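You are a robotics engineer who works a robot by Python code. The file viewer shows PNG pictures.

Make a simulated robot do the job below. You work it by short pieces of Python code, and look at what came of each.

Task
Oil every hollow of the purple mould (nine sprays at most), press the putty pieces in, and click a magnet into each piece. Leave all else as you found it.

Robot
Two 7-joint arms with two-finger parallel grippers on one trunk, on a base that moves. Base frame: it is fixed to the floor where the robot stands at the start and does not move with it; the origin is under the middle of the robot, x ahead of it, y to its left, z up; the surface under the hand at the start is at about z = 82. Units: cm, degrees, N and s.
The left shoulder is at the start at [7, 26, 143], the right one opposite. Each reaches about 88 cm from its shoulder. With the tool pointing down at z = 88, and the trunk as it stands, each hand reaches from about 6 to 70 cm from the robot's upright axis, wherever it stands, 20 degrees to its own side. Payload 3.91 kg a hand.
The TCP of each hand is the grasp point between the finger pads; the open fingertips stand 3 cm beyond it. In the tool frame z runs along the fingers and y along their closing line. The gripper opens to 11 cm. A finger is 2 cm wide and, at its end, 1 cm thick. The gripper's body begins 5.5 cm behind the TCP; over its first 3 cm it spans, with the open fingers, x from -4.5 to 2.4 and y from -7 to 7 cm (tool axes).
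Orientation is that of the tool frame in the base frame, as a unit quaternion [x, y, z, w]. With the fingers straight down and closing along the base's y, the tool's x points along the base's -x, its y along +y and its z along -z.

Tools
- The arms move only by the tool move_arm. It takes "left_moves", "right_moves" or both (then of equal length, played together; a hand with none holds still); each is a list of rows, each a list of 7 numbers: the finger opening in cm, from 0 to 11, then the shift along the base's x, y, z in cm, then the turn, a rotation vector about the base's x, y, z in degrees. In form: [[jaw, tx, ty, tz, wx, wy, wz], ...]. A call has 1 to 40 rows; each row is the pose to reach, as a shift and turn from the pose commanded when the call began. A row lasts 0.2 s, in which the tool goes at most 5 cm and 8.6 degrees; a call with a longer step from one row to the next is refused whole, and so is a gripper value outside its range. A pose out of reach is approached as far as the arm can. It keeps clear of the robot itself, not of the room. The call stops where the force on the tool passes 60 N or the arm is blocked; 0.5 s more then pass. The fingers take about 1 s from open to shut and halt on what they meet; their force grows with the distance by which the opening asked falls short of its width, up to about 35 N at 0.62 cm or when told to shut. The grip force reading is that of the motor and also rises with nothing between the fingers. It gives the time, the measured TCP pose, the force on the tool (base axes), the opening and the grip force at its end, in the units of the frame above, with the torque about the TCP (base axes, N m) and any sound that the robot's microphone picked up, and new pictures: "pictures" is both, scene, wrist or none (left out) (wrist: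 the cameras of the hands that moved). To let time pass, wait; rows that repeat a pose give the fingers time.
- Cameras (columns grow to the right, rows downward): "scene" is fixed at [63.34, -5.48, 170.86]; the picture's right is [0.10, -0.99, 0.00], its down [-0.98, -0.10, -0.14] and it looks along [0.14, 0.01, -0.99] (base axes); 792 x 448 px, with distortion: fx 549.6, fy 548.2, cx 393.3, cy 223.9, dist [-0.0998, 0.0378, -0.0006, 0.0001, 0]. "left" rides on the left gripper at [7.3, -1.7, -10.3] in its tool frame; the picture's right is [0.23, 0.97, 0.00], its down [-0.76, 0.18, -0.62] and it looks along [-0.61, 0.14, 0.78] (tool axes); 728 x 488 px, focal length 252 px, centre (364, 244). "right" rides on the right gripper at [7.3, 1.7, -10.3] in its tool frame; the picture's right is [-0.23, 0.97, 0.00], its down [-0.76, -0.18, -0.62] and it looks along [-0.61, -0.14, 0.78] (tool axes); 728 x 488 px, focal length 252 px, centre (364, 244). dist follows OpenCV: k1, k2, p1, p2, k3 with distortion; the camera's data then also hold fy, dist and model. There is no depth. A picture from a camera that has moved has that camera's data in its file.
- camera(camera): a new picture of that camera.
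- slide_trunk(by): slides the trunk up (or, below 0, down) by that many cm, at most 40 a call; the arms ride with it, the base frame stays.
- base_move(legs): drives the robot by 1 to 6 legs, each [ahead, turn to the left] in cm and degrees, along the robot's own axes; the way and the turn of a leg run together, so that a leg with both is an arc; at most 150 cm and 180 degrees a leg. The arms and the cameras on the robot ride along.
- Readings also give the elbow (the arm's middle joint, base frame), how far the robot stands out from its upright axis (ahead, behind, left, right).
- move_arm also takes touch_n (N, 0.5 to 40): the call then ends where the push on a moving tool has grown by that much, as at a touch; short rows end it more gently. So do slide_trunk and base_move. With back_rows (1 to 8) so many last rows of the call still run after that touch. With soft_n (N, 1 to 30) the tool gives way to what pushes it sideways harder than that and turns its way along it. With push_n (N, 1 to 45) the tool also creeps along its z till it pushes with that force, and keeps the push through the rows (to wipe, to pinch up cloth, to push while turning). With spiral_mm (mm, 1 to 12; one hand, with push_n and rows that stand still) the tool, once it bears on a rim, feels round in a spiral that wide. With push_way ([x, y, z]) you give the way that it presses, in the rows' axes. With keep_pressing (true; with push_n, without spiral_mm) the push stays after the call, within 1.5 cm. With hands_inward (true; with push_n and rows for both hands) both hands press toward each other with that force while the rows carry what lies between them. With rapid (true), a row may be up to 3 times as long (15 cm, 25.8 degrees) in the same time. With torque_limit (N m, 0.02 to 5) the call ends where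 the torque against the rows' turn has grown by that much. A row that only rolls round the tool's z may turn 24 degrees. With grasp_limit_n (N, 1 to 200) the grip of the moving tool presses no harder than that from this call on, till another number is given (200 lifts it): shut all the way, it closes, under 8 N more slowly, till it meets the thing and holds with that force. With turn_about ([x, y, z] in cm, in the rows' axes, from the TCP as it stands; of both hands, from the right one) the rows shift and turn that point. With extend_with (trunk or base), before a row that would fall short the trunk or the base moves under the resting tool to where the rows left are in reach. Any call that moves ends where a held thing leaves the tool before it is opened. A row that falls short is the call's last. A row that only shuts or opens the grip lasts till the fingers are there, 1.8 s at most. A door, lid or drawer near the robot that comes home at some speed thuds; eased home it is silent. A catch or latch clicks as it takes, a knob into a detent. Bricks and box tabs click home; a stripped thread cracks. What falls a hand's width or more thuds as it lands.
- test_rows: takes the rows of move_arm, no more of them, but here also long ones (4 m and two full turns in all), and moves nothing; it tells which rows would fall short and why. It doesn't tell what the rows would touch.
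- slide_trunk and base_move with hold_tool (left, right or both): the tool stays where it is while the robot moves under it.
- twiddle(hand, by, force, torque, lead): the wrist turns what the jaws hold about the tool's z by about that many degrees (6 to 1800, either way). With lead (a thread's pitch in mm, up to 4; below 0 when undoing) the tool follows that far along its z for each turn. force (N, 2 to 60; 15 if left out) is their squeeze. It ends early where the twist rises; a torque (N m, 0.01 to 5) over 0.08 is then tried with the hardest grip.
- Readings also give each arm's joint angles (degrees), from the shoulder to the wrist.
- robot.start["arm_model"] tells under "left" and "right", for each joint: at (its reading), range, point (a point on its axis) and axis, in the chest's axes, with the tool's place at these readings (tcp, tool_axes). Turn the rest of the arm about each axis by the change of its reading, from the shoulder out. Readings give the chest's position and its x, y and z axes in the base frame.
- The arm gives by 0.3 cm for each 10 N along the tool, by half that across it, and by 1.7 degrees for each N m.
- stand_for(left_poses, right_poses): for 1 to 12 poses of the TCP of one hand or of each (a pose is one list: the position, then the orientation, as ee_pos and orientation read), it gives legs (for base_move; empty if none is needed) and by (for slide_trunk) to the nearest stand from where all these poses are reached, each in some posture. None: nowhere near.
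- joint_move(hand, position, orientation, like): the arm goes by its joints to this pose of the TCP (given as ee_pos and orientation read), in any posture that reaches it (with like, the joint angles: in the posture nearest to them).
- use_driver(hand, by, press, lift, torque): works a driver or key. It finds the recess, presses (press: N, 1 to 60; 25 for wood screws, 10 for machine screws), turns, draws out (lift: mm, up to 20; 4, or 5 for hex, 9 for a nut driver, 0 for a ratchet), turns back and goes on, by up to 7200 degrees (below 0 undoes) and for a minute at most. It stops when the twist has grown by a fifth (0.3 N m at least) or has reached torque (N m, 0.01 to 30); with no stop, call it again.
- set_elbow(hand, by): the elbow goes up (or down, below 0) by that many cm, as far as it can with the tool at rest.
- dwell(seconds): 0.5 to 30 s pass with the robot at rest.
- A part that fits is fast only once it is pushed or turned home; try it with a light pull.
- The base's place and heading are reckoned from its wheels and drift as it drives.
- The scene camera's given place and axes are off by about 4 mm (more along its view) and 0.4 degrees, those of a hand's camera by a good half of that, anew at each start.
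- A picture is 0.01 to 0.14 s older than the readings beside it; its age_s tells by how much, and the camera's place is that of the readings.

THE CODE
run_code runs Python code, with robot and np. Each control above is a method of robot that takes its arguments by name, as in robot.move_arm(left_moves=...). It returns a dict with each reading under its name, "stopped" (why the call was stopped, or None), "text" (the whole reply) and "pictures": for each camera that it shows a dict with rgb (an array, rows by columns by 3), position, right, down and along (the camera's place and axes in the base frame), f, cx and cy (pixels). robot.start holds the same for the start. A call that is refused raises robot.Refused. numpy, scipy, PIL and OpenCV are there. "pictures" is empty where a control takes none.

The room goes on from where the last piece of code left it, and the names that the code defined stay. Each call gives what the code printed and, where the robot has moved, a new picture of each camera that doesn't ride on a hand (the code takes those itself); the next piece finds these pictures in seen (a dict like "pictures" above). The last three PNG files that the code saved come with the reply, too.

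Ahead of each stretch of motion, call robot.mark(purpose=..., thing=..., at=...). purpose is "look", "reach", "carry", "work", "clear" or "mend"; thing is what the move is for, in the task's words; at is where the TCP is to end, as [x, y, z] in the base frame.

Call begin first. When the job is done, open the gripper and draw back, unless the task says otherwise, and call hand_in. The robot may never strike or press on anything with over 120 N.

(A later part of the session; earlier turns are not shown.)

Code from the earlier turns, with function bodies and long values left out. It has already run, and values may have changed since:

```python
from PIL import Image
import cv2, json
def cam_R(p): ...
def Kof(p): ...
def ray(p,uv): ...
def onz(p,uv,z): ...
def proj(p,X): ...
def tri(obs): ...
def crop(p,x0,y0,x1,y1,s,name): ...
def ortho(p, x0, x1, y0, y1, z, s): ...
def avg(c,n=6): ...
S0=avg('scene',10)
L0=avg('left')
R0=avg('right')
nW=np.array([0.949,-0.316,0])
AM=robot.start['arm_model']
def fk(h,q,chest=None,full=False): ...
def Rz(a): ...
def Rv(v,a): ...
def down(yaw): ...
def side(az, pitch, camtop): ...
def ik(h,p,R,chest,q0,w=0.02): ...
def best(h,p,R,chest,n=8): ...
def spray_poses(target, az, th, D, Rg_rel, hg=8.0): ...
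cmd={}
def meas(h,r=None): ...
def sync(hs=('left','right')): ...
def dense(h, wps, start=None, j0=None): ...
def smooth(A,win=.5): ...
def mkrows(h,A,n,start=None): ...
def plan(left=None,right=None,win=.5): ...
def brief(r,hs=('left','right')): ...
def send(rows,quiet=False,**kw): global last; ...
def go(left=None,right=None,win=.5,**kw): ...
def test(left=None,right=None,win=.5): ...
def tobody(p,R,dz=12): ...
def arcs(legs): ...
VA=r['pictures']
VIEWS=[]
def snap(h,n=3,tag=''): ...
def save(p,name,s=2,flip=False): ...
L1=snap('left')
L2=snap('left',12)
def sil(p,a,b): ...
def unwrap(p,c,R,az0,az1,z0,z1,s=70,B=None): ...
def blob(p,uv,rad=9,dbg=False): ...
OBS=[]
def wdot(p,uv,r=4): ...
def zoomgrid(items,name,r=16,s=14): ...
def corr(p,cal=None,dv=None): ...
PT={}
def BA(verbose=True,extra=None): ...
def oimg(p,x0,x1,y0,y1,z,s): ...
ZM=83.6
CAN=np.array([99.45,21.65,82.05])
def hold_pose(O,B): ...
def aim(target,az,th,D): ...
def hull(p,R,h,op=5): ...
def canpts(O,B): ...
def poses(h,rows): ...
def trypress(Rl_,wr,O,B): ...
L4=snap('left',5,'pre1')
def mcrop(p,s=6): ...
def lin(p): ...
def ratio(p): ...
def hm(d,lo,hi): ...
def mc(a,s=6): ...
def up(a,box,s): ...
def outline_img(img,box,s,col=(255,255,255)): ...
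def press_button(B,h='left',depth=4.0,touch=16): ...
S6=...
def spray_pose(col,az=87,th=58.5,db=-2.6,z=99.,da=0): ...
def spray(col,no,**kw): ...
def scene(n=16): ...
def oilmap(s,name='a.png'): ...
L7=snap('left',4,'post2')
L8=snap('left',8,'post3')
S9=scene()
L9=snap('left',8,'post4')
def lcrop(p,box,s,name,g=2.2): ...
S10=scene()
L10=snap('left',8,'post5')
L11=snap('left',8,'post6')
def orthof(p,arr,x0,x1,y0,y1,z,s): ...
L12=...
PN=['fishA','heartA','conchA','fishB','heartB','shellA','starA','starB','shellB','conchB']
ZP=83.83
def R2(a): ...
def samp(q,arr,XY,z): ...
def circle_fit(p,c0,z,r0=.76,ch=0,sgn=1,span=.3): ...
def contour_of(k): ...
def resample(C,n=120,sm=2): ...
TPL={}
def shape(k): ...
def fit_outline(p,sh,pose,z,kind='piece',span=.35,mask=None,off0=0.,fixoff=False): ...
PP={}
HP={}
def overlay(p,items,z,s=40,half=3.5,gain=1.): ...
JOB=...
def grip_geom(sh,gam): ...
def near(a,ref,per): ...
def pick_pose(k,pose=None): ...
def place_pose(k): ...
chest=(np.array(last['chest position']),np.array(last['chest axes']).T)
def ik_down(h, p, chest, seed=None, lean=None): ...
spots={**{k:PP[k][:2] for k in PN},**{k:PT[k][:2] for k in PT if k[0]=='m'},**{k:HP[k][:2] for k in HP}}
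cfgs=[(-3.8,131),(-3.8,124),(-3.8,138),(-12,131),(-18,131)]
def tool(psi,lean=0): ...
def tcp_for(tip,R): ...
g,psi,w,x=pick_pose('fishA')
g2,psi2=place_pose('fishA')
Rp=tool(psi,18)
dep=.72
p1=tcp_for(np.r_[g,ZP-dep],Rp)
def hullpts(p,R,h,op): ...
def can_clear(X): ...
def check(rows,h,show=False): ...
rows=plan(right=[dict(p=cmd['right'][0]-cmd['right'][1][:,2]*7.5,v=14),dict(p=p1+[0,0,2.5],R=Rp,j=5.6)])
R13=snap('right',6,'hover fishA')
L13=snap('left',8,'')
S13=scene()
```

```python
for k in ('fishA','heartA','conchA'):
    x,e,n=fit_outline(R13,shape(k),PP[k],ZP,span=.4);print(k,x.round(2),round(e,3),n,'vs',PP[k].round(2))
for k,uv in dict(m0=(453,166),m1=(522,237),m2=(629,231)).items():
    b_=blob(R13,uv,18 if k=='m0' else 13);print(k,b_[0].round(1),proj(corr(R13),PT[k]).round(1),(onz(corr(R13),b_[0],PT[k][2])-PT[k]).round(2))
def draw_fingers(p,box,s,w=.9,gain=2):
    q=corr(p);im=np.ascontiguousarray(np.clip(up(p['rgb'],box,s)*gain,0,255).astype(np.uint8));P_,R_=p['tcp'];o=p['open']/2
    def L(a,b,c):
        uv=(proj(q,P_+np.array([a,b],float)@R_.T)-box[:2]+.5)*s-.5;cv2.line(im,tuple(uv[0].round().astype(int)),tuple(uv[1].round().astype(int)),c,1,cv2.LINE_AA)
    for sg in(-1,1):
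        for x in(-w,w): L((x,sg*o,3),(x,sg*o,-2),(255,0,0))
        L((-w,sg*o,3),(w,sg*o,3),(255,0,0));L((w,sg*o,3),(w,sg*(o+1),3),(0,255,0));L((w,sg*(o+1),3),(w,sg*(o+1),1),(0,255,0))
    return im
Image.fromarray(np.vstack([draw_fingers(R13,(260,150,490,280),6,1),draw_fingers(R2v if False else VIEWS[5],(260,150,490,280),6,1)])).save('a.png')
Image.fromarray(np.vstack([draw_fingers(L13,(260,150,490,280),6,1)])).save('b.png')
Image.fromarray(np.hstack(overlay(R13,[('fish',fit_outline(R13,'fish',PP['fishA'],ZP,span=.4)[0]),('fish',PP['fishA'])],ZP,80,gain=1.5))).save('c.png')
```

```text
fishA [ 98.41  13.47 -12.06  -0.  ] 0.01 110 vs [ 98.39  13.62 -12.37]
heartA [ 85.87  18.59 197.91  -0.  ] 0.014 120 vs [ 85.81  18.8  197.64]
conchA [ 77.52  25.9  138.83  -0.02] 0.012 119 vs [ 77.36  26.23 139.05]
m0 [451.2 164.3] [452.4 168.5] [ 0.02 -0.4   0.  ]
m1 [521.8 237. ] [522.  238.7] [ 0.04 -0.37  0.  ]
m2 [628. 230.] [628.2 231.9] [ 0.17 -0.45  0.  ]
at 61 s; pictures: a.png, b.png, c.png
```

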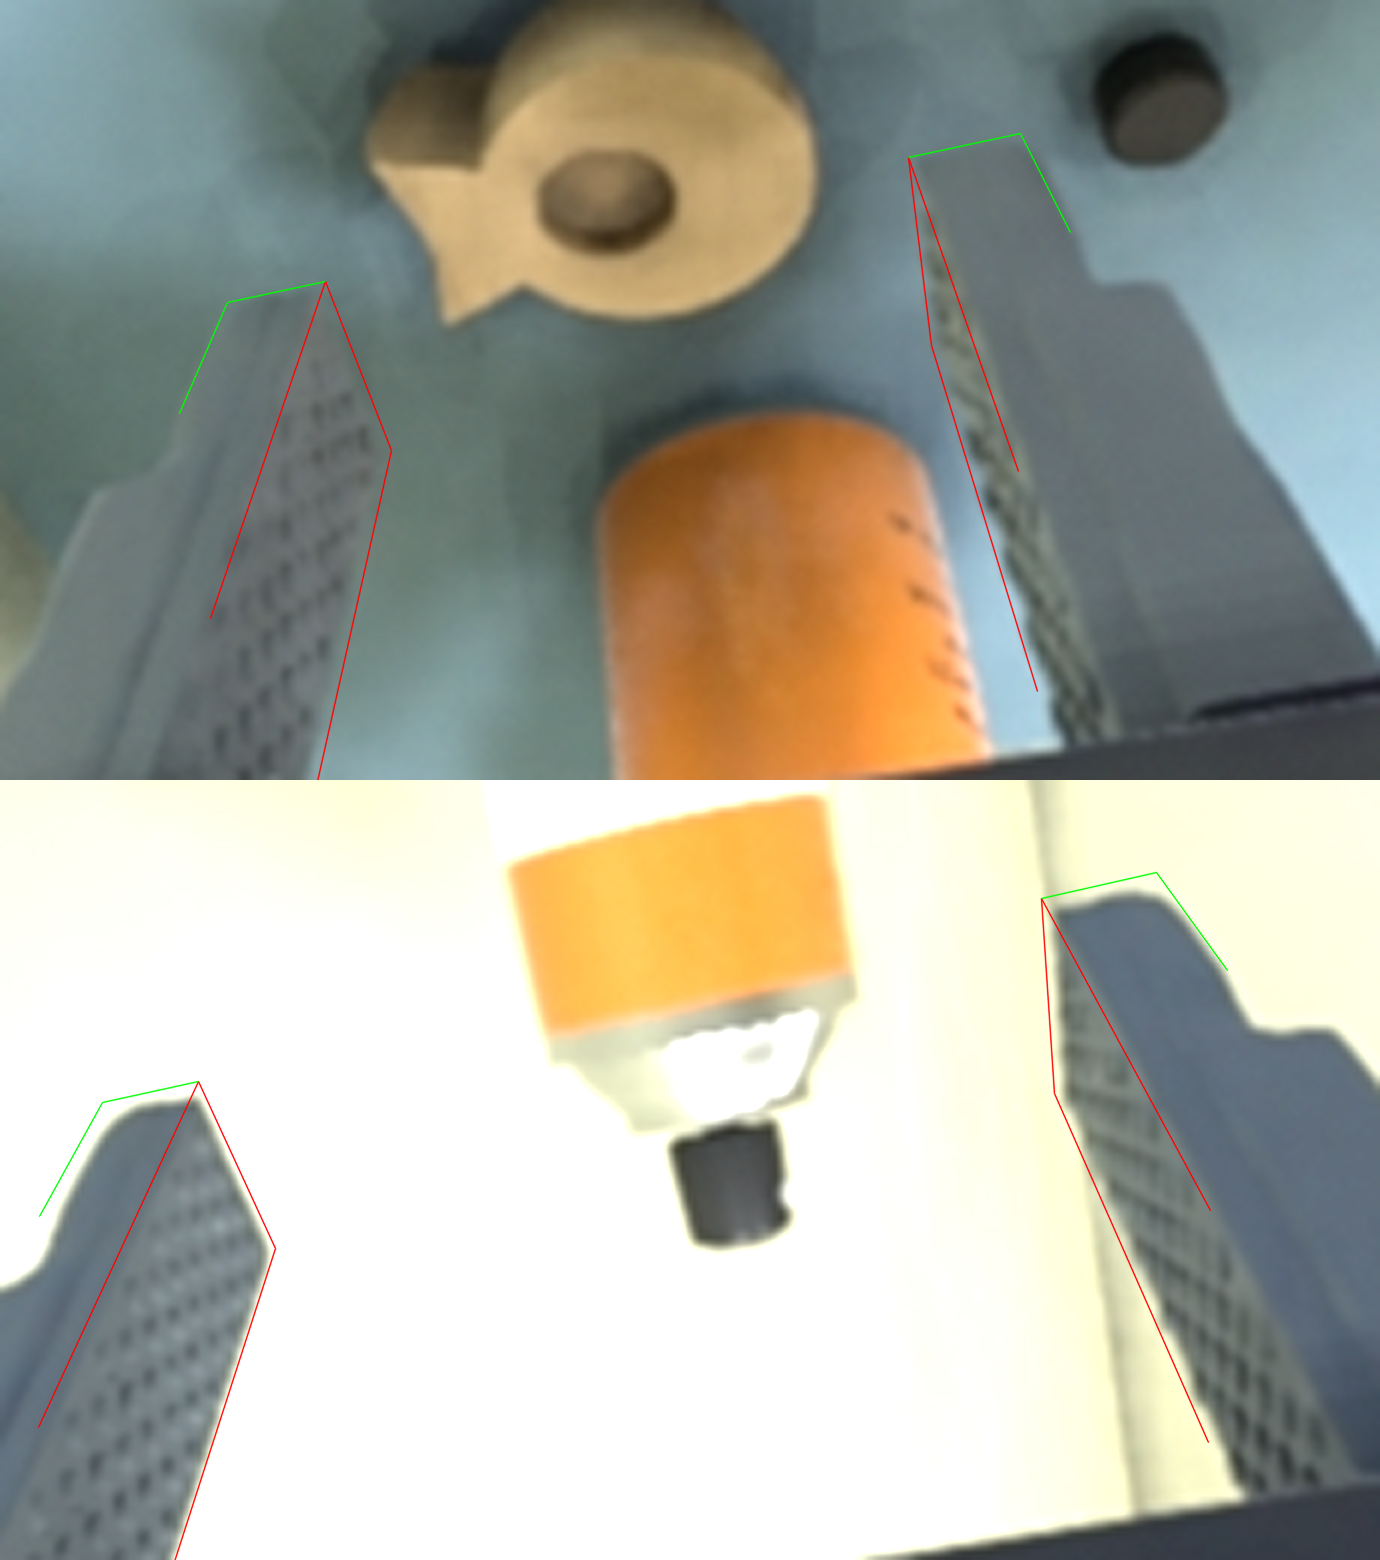

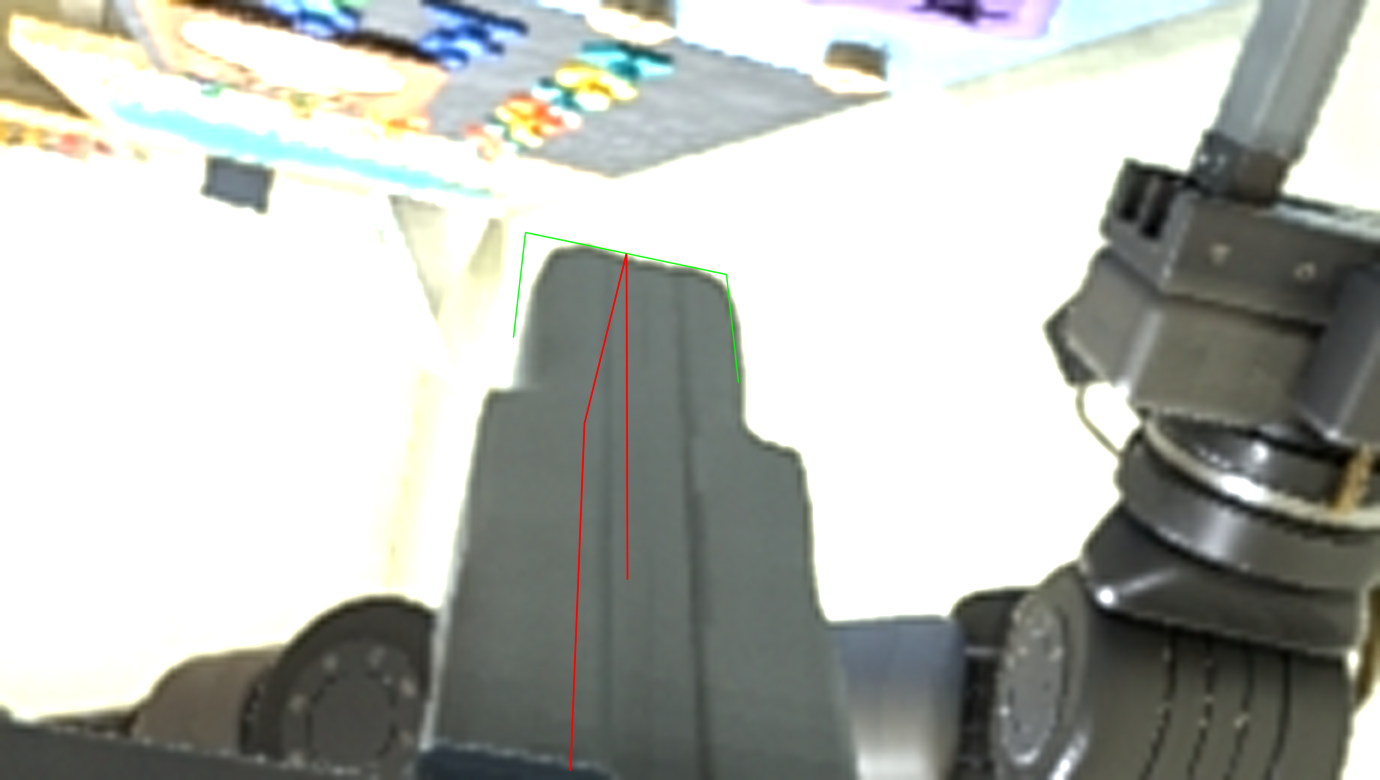

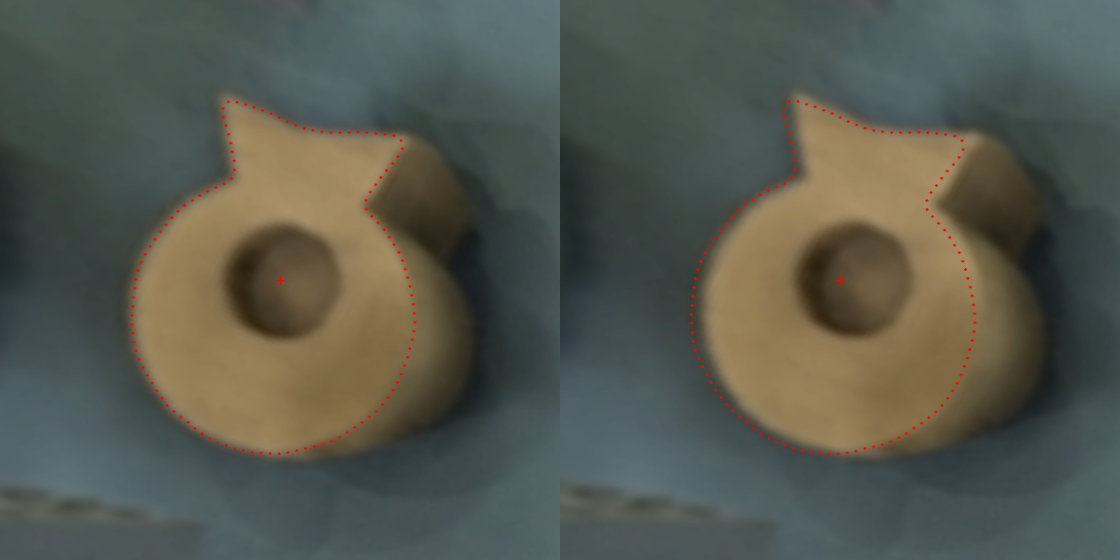

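```python
def body_mask(p):
    # pixels hidden by the own gripper
    q=corr(p);m=np.zeros(p['rgb'].shape[:2],np.uint8)
    if p['hand']=='scene' or 'tcp' not in p: return m>0
    P_,R_=p['tcp'];o=p['open']/2
    for sg in(-1,1):
        for box in ([(x,sg*y,z) for x in(-1,1) for y in(o-.02,o+1.05) for z in(3.05,1)],[(x,sg*y,z) for x in(-1,1) for y,z in((o-.02,1.3),(o+1.6,1.3),(o-.02,-5),(o+2.2,-5))]):
            uv=proj(q,P_+np.array(box)@R_.T);cv2.fillConvexPoly(m,cv2.convexHull(uv.astype(np.int32)),1)
    uv=proj(q,P_+np.array([(2.4,-5.6,-5.5),(2.4,5.6,-5.5)])@R_.T);uv=uv[np.argsort(uv[:,0])]
    cv2.fillConvexPoly(m,np.array([uv[0],uv[1],(uv[1,0]+90,488),(uv[0,0]-90,488)]).astype(np.int32),1)
    return m>0
def add_obs(p,names,sig=.35,verbose=True):
    m=body_mask(p)
    for k in names:
        piece=k in PP;z=ZP if piece else ZM;x0=(PP if piece else HP)[k]
        uv=proj(corr(p),np.r_[x0[:2],z])
        if not(5<uv[0]<p['rgb'].shape[1]-5 and 5<uv[1]<p['rgb'].shape[0]-5) or m[int(uv[1]),int(uv[0])]: continue
        try: x,e,n=fit_outline(p,shape(k),x0,z,'piece' if piece else 'hollow',span=.4,mask=m,off0=0 if piece else .13)
        except Exception as ex: continue
        ok=e<.035 and n>85 and np.linalg.norm(x[:2]-x0[:2])<.5
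        if verbose: print('  ',k,(x[:3]-x0).round(2),round(x[3],2),round(e,3),n,'' if ok else 'skip')
        if ok: OBS.append((p,k,proj(corr(p),np.r_[x[:2],z]),sig))
add_obs(S0,PN+list(HP),.15,False)
for p,nm in ((R13,['fishA','heartA','conchA']),(L0,['shellA','fishB']),(R0,['starA','starB','shellA','shellB','heartB']),(L2,['heartA','fish1','shell2']),(L1,['fish1','shell2','star2','conch1','heartB']),
  (L4,['conch2','star1']),(L9,['conch2','star1']),(L10,['conch2','star1','heart2','shell1']),(L11,['fish2','heart1','heart2','shell1']),(L7,['conchB']),(L8,['conchB']),(VA['right'],['heartA','conchA'])):
    print(p['hand'],p.get('tag'));add_obs(p,nm)
def planes(X,cal):
    r=[]
    for grp in (PN,list(HP)):
        zs=np.array([X[k][2] for k in grp if k in X]);r.append((zs-zs.mean())/.025)
    return np.concatenate(r)
for k in PN: PT[k]=np.r_[PP[k][:2],ZP]
for k in HP: PT[k]=np.r_[HP[k][:2],ZM]
BA(extra=planes)
print('ZP',np.mean([PT[k][2] for k in PN]),'ZM',np.mean([PT[k][2] for k in HP]))
for k in PN: print(k,(PT[k][:2]-PP[k][:2]).round(2),end=' ')
for k in HP: print(k,(PT[k][:2]-HP[k][:2]).round(2),end=' ')
```

```text
right hover fishA
   fishA [ 0.02 -0.15  0.31] -0.0 0.01 110 
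   heartA [ 0.07 -0.2   0.27] -0.0 0.014 120 
   conchA [ 0.16 -0.34 -0.22] -0.02 0.012 119 
left None
   shellA [-0.03  0.05  0.06] -0.0 0.011 117 
   fishB [-0.02 -0.   -0.45] 0.02 0.015 120 
right None
   starA [-0.03 -0.09  0.49] -0.0 0.011 120 
   starB [-0.02 -0.08  0.1 ] -0.01 0.018 120 
   shellA [-0.04 -0.04  0.19] 0.03 0.012 120 
   shellB [-0.06 -0.09 -0.18] 0.05 0.019 120 
   heartB [-0.02  0.01 -0.18] 0.05 0.019 120 
left 
   heartA [ 0.07 -0.08 -0.49] 0.01 0.01 120 
   fish1 [ 0.01 -0.15 -1.45] 0.11 0.018 118 
   shell2 [ 0.03 -0.13  0.34] 0.12 0.02 118 
left 
   fish1 [-0.05 -0.02  0.7 ] 0.15 0.016 120 
   shell2 [-0.08 -0.02  0.49] 0.16 0.022 120 
   star2 [-0.1  -0.04 -0.41] 0.03 0.022 120 
   conch1 [-0.07 -0.02 -1.15] 0.13 0.019 120 
   heartB [-0.09  0.06 -0.  ] 0.03 0.018 120 
left pre1
   conch2 [-0.15 -0.04  0.92] 0.14 0.013 84 skip
   star1 [-0.16 -0.09 -0.12] 0.04 0.019 118 
left post4
   conch2 [-0.17 -0.03  0.22] 0.14 0.02 99 
   star1 [-0.2  -0.07  0.1 ] 0.04 0.018 119 
left post5
   conch2 [-0.04 -0.06  0.16] 0.13 0.019 110 
   star1 [-0.06 -0.13 -0.05] 0.04 0.019 108 
   heart2 [-0.02 -0.1   0.23] 0.16 0.018 120 
   shell1 [-0.01 -0.14  0.86] 0.14 0.02 116 
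left post6
   fish2 [-0.12 -0.22 -3.32] 0.19 0.016 112 
   heart1 [-0.05 -0.26  0.27] 0.16 0.011 110 
   heart2 [-0.1  -0.3   0.41] 0.16 0.016 120 
   shell1 [-0.03 -0.29 -0.26] 0.14 0.026 114 
left post2
   conchB [-0.24 -0.05  0.57] -0.01 0.011 120 
left post3
   conchB [-0.1  -0.05  0.18] -0.01 0.014 120 
right None
   heartA [ 0.03 -0.   -0.07] 0.04 0.014 120 
   conchA [-0.01 -0.03  0.44] 0.02 0.01 120 
{'scene': array([ 0.44,  0.45, -0.23,  0.31, -0.4 , -0.15]), 'left': array([ 0.14, -0.05, -0.34,  0.02,  0.04, -0.03]), 'right': array([-0.04,  0.09,  0.34,  0.06,  0.29,  0.04]), 'frame': array([-0.32, -0.02, -0.43])} [-0.      0.     82.3634] cost 15.3
scene  32 rms 0.06 dv [ 0.  0. -0.  0. -0. -0.]
left  12 rms 0.19 dv [-0.04 -0.02 -0.04 -0.04  0.04  0.08]
left  10 rms 0.1 dv [ 0.    0.    0.02 -0.01  0.02 -0.02]
left  7 rms 0.11 dv [ 0.   -0.02 -0.01 -0.03  0.02  0.  ]
right  9 rms 0.1 dv [ 0.02 -0.01  0.02 -0.01  0.06  0.04]
right  7 rms 0.18 dv [-0.   -0.    0.01 -0.01 -0.04  0.04]
left  3 rms 0.15 dv [ 0.02  0.02  0.01  0.07 -0.03 -0.06]
right  2 rms 0.08 dv [-0.01  0.    0.    0.    0.01  0.  ]
right  2 rms 0.26 dv [-0.04  0.01  0.    0.01  0.04  0.03]
right hover fishA 3 rms 0.07 dv [ 0.03  0.01 -0.    0.02 -0.01 -0.1 ]
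left pre1 1 rms 0.03 dv [ 0.01  0.01  0.01  0.02 -0.01 -0.01]
left post4 2 rms 0.06 dv [ 0.03  0.03  0.01  0.04 -0.03 -0.03]
left post5 4 rms 0.09 dv [-0.04 -0.01 -0.01 -0.    0.03  0.06]
left post6 4 rms 0.11 dv [ 0.01 -0.04 -0.01 -0.08 -0.01  0.01]
left post2 1 rms 0.08 dv [ 0.04  0.02  0.    0.03 -0.05 -0.04]
left post3 1 rms 0.03 dv [-0.01 -0.    0.   -0.    0.02  0.01]
ZP 83.80543240031719 ZM 83.61159501698907
fishA [ 0.02 -0.07] heartA [-0.02 -0.04] conchA [-0.04  0.  ] fishB [-0.11 -0.03] heartB [-0.14 -0.06] shellA [-0.18 -0.09] starA [-0.19 -0.13] starB [-0.21 -0.1 ] shellB [-0.17 -0.16] conchB [-0.14 -0.2 ] fish1 [-0.06 -0.08] conch1 [-0.07 -0.1 ] heart1 [-0.08 -0.12] shell1 [-0.08 -0.14] star1 [-0.12 -0.15] shell2 [-0.08 -0.07] star2 [-0.09 -0.09] fish2 [-0.11 -0.1 ] heart2 [-0.1  -0.12] conch2 [-0.12 -0.13]
at 61 s; pictures: none, as the robot has not moved
```

```python
ZP=83.8;ZM=83.61;ZT=82.04
for k in PN: PP[k]=np.r_[PT[k][:2],PP[k][2]]
for k in HP: HP[k]=np.r_[PT[k][:2],HP[k][2]]
Sc=corr(S0)
k='fishA';h='right'
x,e,n=fit_outline(R13,'fish',PP[k],ZP,span=.3,mask=body_mask(R13));print(x.round(2),e,n)
PP[k]=x[:3]
g,psi,w,x=pick_pose(k);Rp=tool(psi,18);dep=.75
p1=tcp_for(np.r_[g-R2(psi)@[-dep*np.tan(np.radians(18))*.5,0],ZP-dep],Rp)
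sync([h])
rows=plan(right=[dict(p=p1,R=Rp,v=6)],win=.3);check(rows,h,True)
r=send(rows)
r=send({h+'_moves':[[0,0,0,0,0,0,0]]},grasp_limit_n=10)
G=snap(h,3,'grip '+k);save(G,'r.png')
x,e,n=fit_outline(G,'fish',PP[k],ZP,span=.3,mask=body_mask(G));print(x.round(2),e,n,'width expected',w)
```

```text
[ 98.44  13.52 -12.24   0.01] 0.00975585468335911 110
[[ 4.1  4.   3.9  3.9]
 [95.3 95.3 95.4 95.4]
 [84.8 83.9 83.  82.7]]
right pos [98.2, 12.68, 86.01] F [0.0, 0.6, 0.0] open 5.6 grip 0.1 q [59.2, -16.4, -25.1, 16.4, -50.5, -52.8, -6.7] elb [73.8, -6.58, 115.11]
stopped: None | time: 61.9 | right joints allow a turn about the tool's z of: [90.0, -160.0]
right pos [98.17, 12.68, 85.99] F [0.4, 0.7, 0.8] open 4.18 grip 9.7 q [59.2, -16.4, -25.2, 16.3, -50.5, -52.8, -6.7] elb [73.8, -6.58, 115.11]
stopped: None | time: 63.5 | right joints allow a turn about the tool's z of: [90.0, -160.0]
[ 98.51  13.48 -12.07   0.01] 0.009852749560307121 76 width expected 4.244175236609532
at 64 s; pictures: scene, r.png
```

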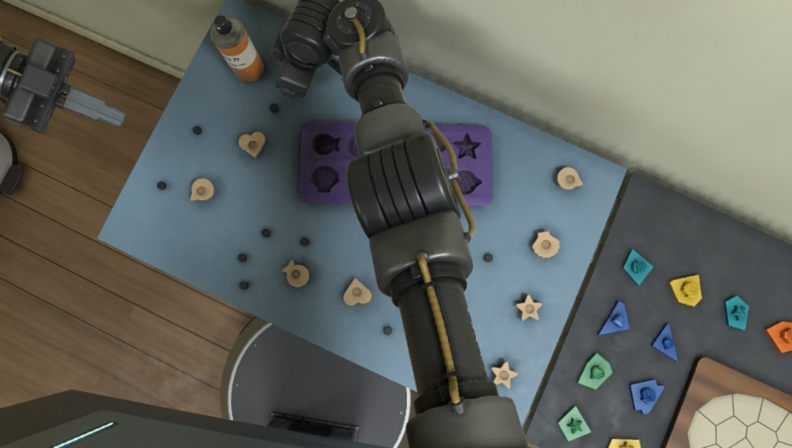

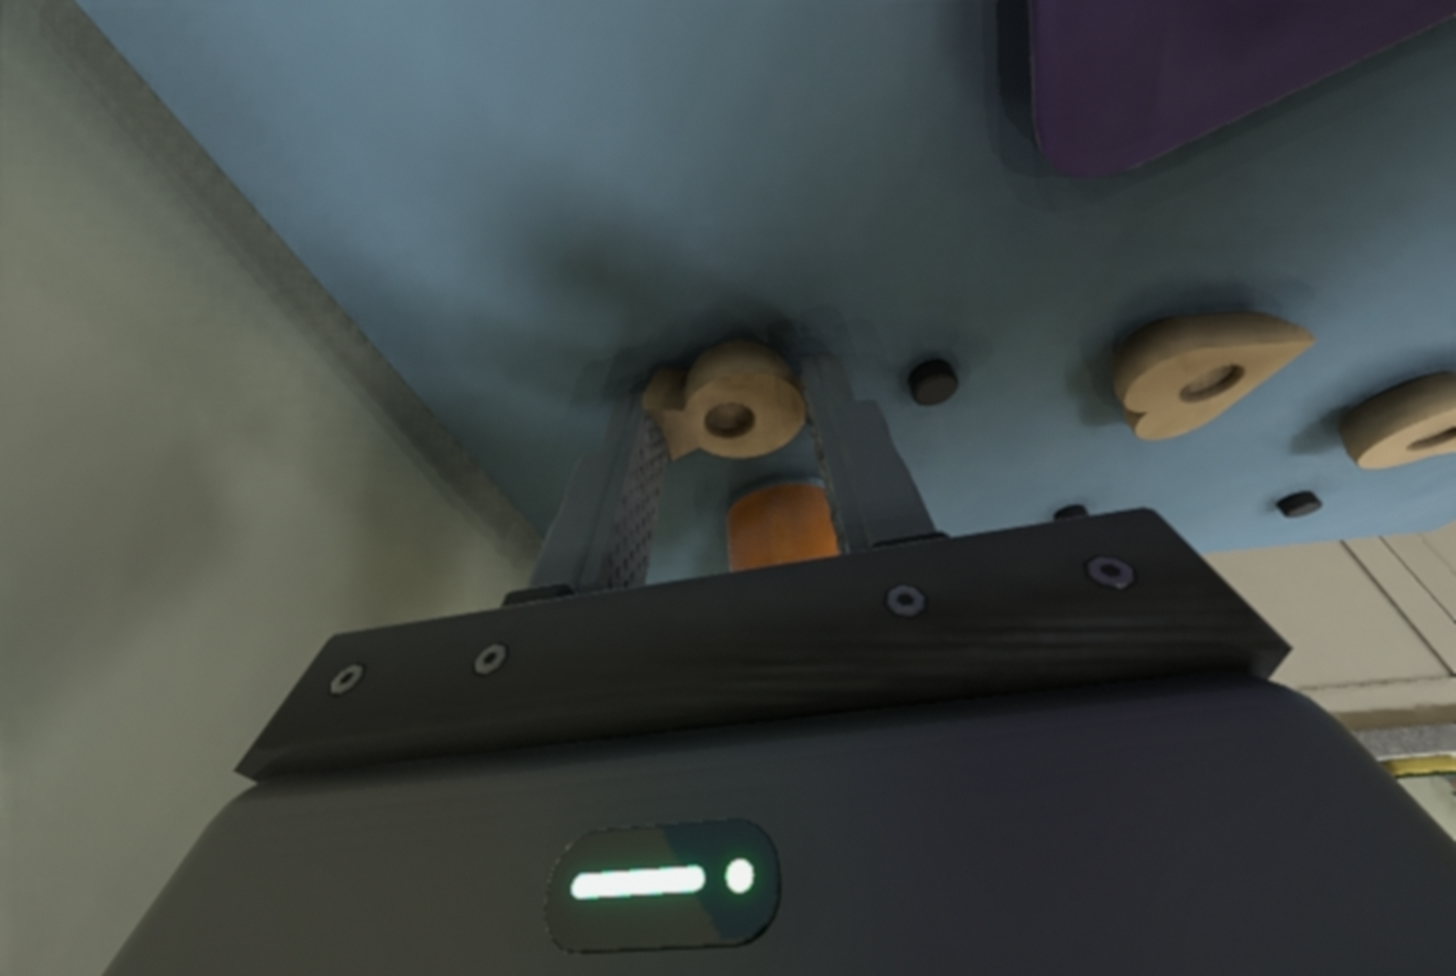

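```python
def avg(c,n=4,skip=3):
    for i in range(skip): robot.camera(camera=c)
    ps=[robot.camera(camera=c)['pictures'][c] for i in range(n)]
    p=dict(ps[0]);p['rgb']=np.clip(np.mean([q['rgb'] for q in ps],0)+.5,0,255).astype(np.uint8)
    return p
G=snap(h,4,'grip '+k)
x,e,n=fit_outline(G,'fish',PP[k],ZP,span=.3,mask=body_mask(G));print(x.round(2),e,n)
HOLD=dict(k=k,x=x[:3].copy(),tcp=G['tcp'])
def carry_pose(hold,H,lift):
    k=hold['k'];x=hold['x'];P_,R_=hold['tcp'];d=near(H[2]-x[2],JOB[k][4],72 if shape(k)=='star' else 360)
    return np.r_[H[:2]+R2(d)@(P_[:2]-x[:2]),P_[2]+lift],Rz(d)@R_,d
p2,Rq,d=carry_pose(HOLD,HP['fish1'],2.3);print(p2,d)
sync([h]);p0,R0_=cmd[h]
rows=plan(right=[dict(p=p0+[0,0,3.5],v=10),dict(p=p2+[0,0,1.2],R=Rq),dict(p=p2,v=6)],win=.4);check(rows,h,True)
t=robot.test_rows(**rows)['text'];print(t)
if 'every row' in t:
    robot.mark(purpose='carry',thing='putty fish to its hollow',at=list(map(float,p2-[0,0,1.4])))
    r=send(rows)
    V=snap(h,6,'hover fish1');save(V,'r.png');S14=scene();oilmap(S14);L14=snap('left',8)
    lcrop(V,(140,40,460,260),3,'b.png',1.8)
```

```text
[ 98.52  13.48 -12.19   0.01] 0.009141926633357637 77
[86.09686093  6.82242452 88.29      ] -74.00599044845445
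[[ 4.   4.   4.2  5.6  6.5  7.4  8.5  9.5 10.5 11.6 12.2 12.9 13.4 13.5 13.5]
 [95.3 95.3 94.9 93.7 92.7 91.6 90.5 89.3 88.  86.6 85.1 83.6 82.8 82.7 82.7]
 [83.1 84.7 86.1 86.3 86.3 86.3 86.3 86.3 86.3 86.3 86.3 86.3 86.1 85.3 85.1]]
every row is in reach
right pos [86.21, 6.76, 88.36] F [-0.3, -0.5, -1.0] open 4.18 grip 9.8 q [66.7, 2.1, -89.8, 83.8, -80.3, -40.3, 159.8] elb [75.52, -17.23, 115.83]
stopped: None | time: 67.3 | right joints allow a turn about the tool's z of: [10.0, -360.0]
at 67 s; pictures: scene, r.png, a.png, b.png
```

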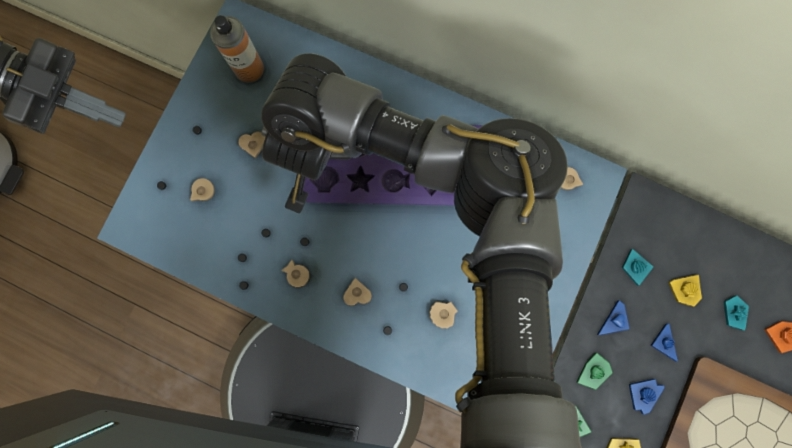

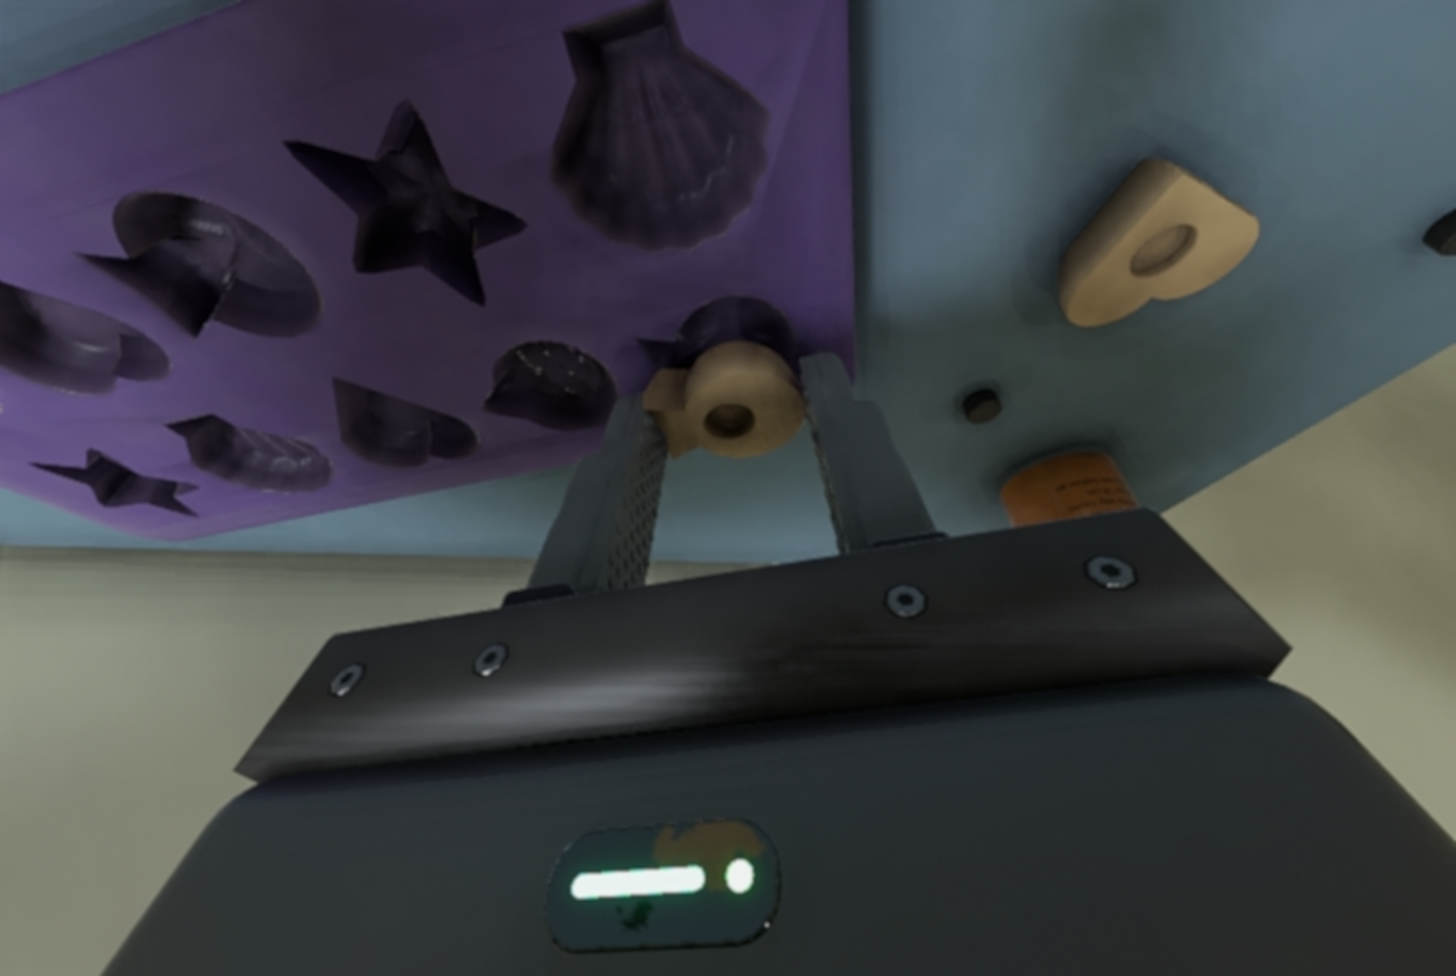

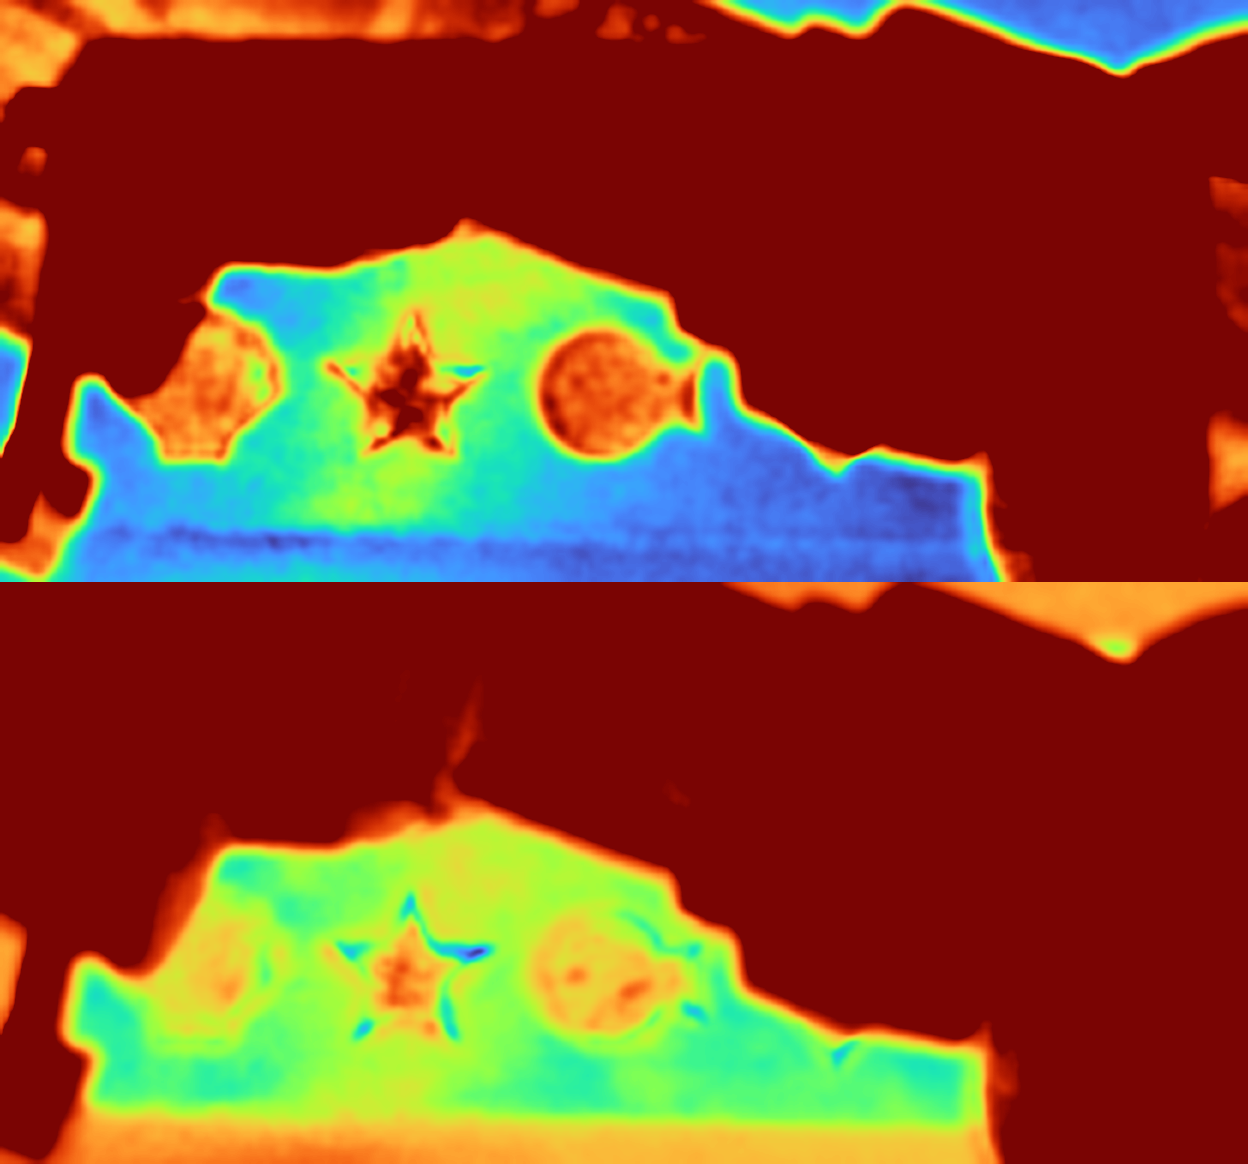

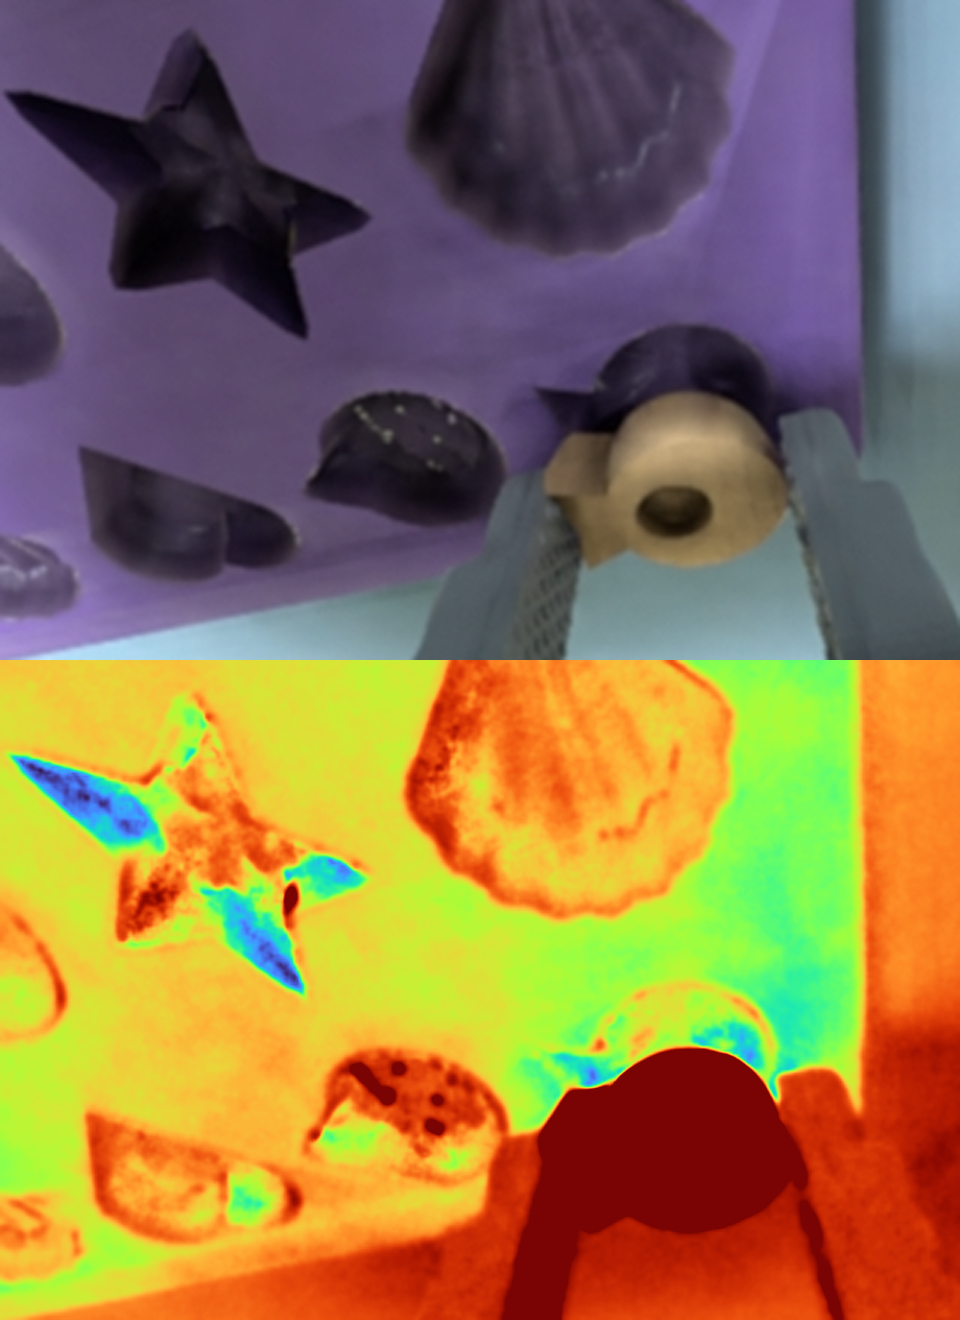

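```python
V=snap(h,30,'hover fish1');S14=scene(60);L14=snap('left',30)
c_=HP['star2'];bx=(c_[0]-3,c_[0]+3,c_[1]-3,c_[1]+3,ZM,50)
def tile(p,g): return np.vstack([hm(orthof(p,ratio(p),*bx),-1.3,.5)[:300,:300],np.clip(orthof(p,p['rgb'],*bx)*g,0,255).astype(np.uint8)[:300,:300]])
r1=np.hstack([tile(p,3) for p in (S0,S6,S9,S10,S14)])
r2=np.hstack([tile(p,4) for p in (L1,L2,L12,L14,V)])
Image.fromarray(np.vstack([r1,r2])).save('a.png')
```

```text
at 67 s; pictures: a.png
```

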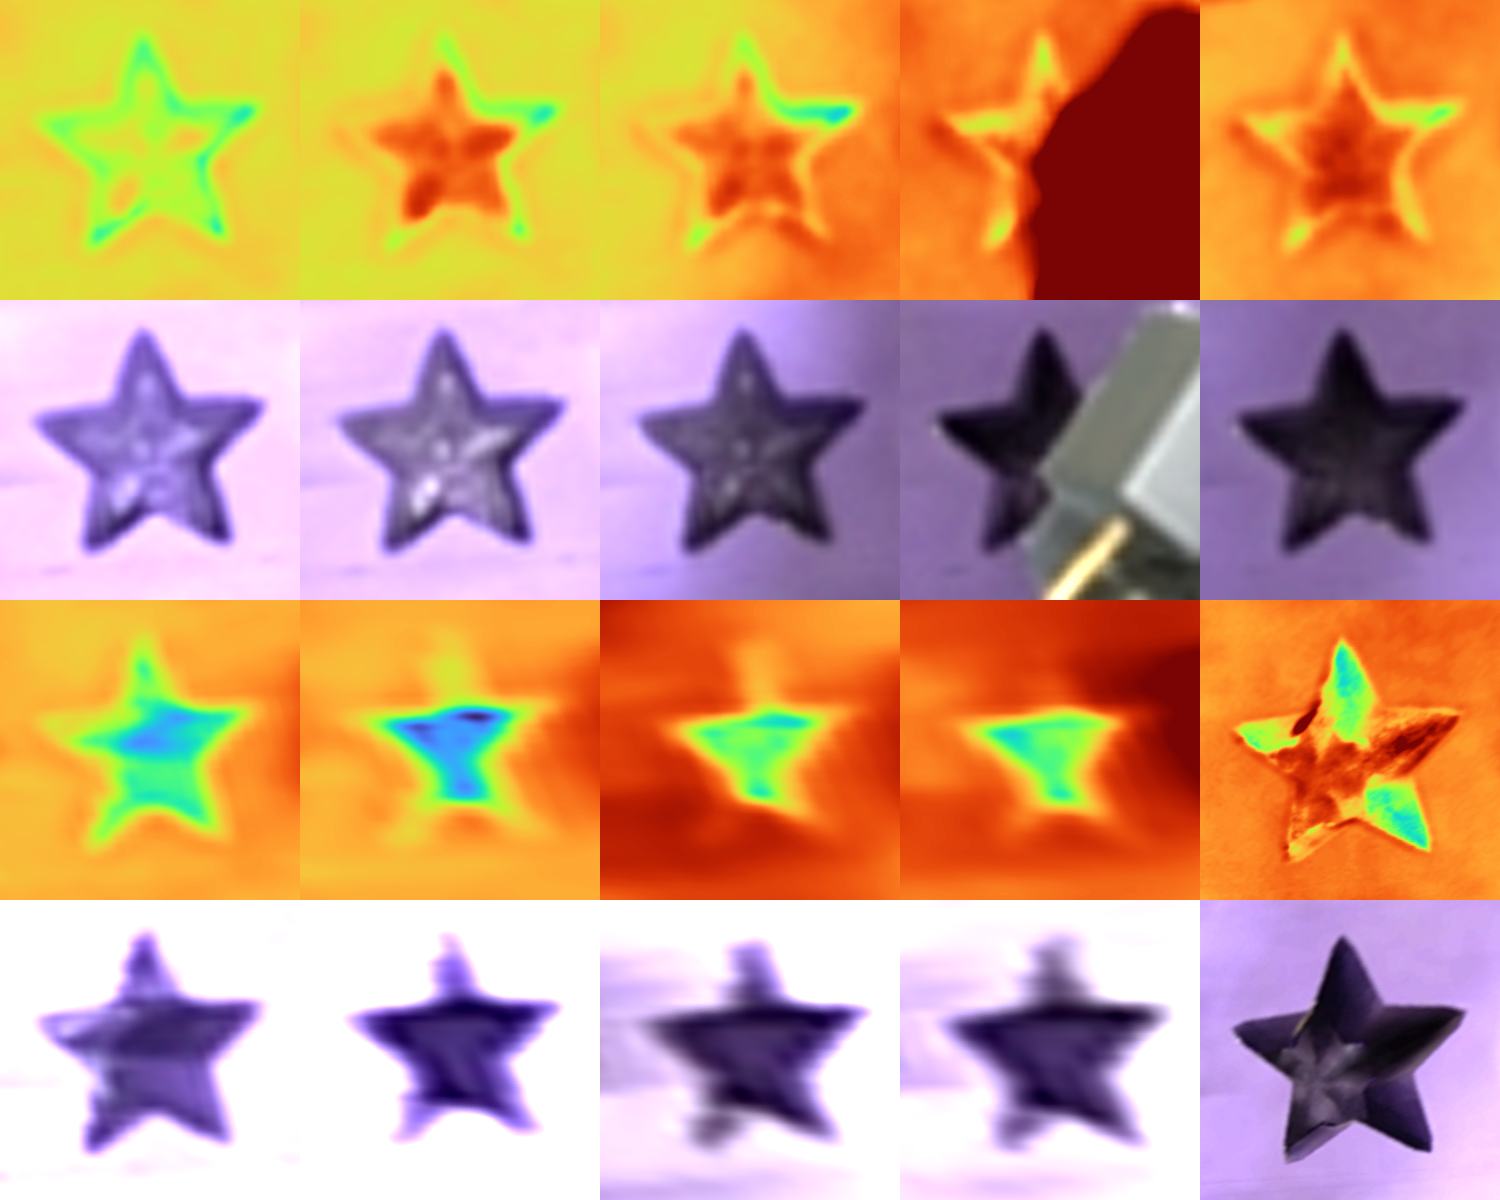

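```python
FILLED={}
def mould_fit(V,target,hold=None,verbose=True):
    m=body_mask(V).copy();q=corr(V)
    if hold is not None:
        xw,zt=hold;T=TPL[shape(HOLD['k'])][0]@R2(xw[2]).T*1.03+xw[:2]
        uv=proj(q,np.r_[np.c_[T,np.full(len(T),zt)],np.c_[T,np.full(len(T),zt-1.8)]]);mm=m.astype(np.uint8);cv2.fillConvexPoly(mm,cv2.convexHull(uv.astype(np.int32)),1);m=mm>0
    ds=[];ws=[]
    for k in HP:
        dist=np.linalg.norm(HP[k][:2]-HP[target][:2])
        if dist>12.5: continue
        if k in FILLED: continue
        uv=proj(q,np.r_[HP[k][:2],ZM])
        if not(-20<uv[0]<748 and -20<uv[1]<300): continue
        try: x,e,n=fit_outline(V,shape(k),HP[k],ZM,'hollow',span=.4,mask=m,off0=.05 if shape(k)=='star' else .145,fixoff=True)
        except Exception as ex: continue
        ok=e<.035 and n>45
        if verbose: print('  ',k,(x[:3]-HP[k]).round(2),round(e,3),n,'' if ok else 'skip')
        if ok: ds.append(x[:2]-HP[k][:2]);ws.append(n/120/(1+(dist/6)**2))
    if not ds: return None
    return np.average(ds,0,ws)
def held_now(V):
    P0,R0_=HOLD['tcp'];P1,R1_=V['tcp'];dR=R1_@R0_.T;c_=P1+dR@(np.r_[HOLD['x'][:2],ZP]-P0);a=HOLD['x'][2]+np.degrees(np.arctan2(dR[1,0],dR[0,0]))
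    x,e,n=fit_outline(V,shape(HOLD['k']),np.r_[c_[:2],a],c_[2],span=.3,mask=body_mask(V))
    print('   in hand: slip',(x[:3]-np.r_[c_[:2],a]).round(2),round(x[3],2),round(e,3),n,'top z',c_[2].round(2))
    return x[:3],c_[2]
xw,zt=held_now(V);dm=mould_fit(V,'fish1',(xw,zt));print(dm)
err=HP['fish1'][:2]+dm-xw[:2];da=near(HP['fish1'][2]-xw[2],0,360);print('correction',err,da)
```

```text
in hand: slip [-0.08  0.11  2.09] 0.04 0.022 74 top z 86.18
   fish1 [-0.17  0.01  4.34] 0.017 56 
   conch1 [-0.19 -0.   -0.23] 0.019 107 
   heart1 [-0.23  0.02  0.08] 0.012 120 
   shell2 [-0.18 -0.01  0.01] 0.012 114 
   star2 [-0.17 -0.03 -0.06] 0.021 119 
[-0.18270898 -0.00556586]
correction [-0.22766834 -0.05332348] -2.2804203732121096
at 67 s; pictures: none, as the robot has not moved
```

```python
def held_pred(V):
    P0,R0_=HOLD['tcp'];P1,R1_=V['tcp'];dR=R1_@R0_.T;c_=P1+dR@(np.r_[HOLD['x'][:2],ZP]-P0);a=HOLD['x'][2]+np.degrees(np.arctan2(dR[1,0],dR[0,0]))
    return np.r_[c_[:2],a],c_[2]
xw,zt=held_pred(V)
cG=circle_fit(G,HOLD['x'],ZP,span=.2);cV=circle_fit(V,xw,zt,span=.2)
print((cG[0]-HOLD['x'][:2]).round(3),cG[1].round(3),(cV[0]-xw[:2]).round(3),cV[1].round(3))
ims=overlay(V,[('fish',xw)],zt,80,gain=1.6)+overlay(G,[('fish',HOLD['x'])],ZP,80,gain=1.6)
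Image.fromarray(np.hstack(ims)).save('a.png')
a=up(G['rgb'][...,0],(310,160,420,240),10);b=up(V['rgb'][...,0],(310,160,420,240),10)
Image.fromarray(np.clip(np.dstack([a,b,b])*1.7,0,255).astype(np.uint8)).save('b.png')
```

```text
[-0.027 -0.037] 0.733 [-0.09   0.108] 0.728
at 67 s; pictures: a.png, b.png
```

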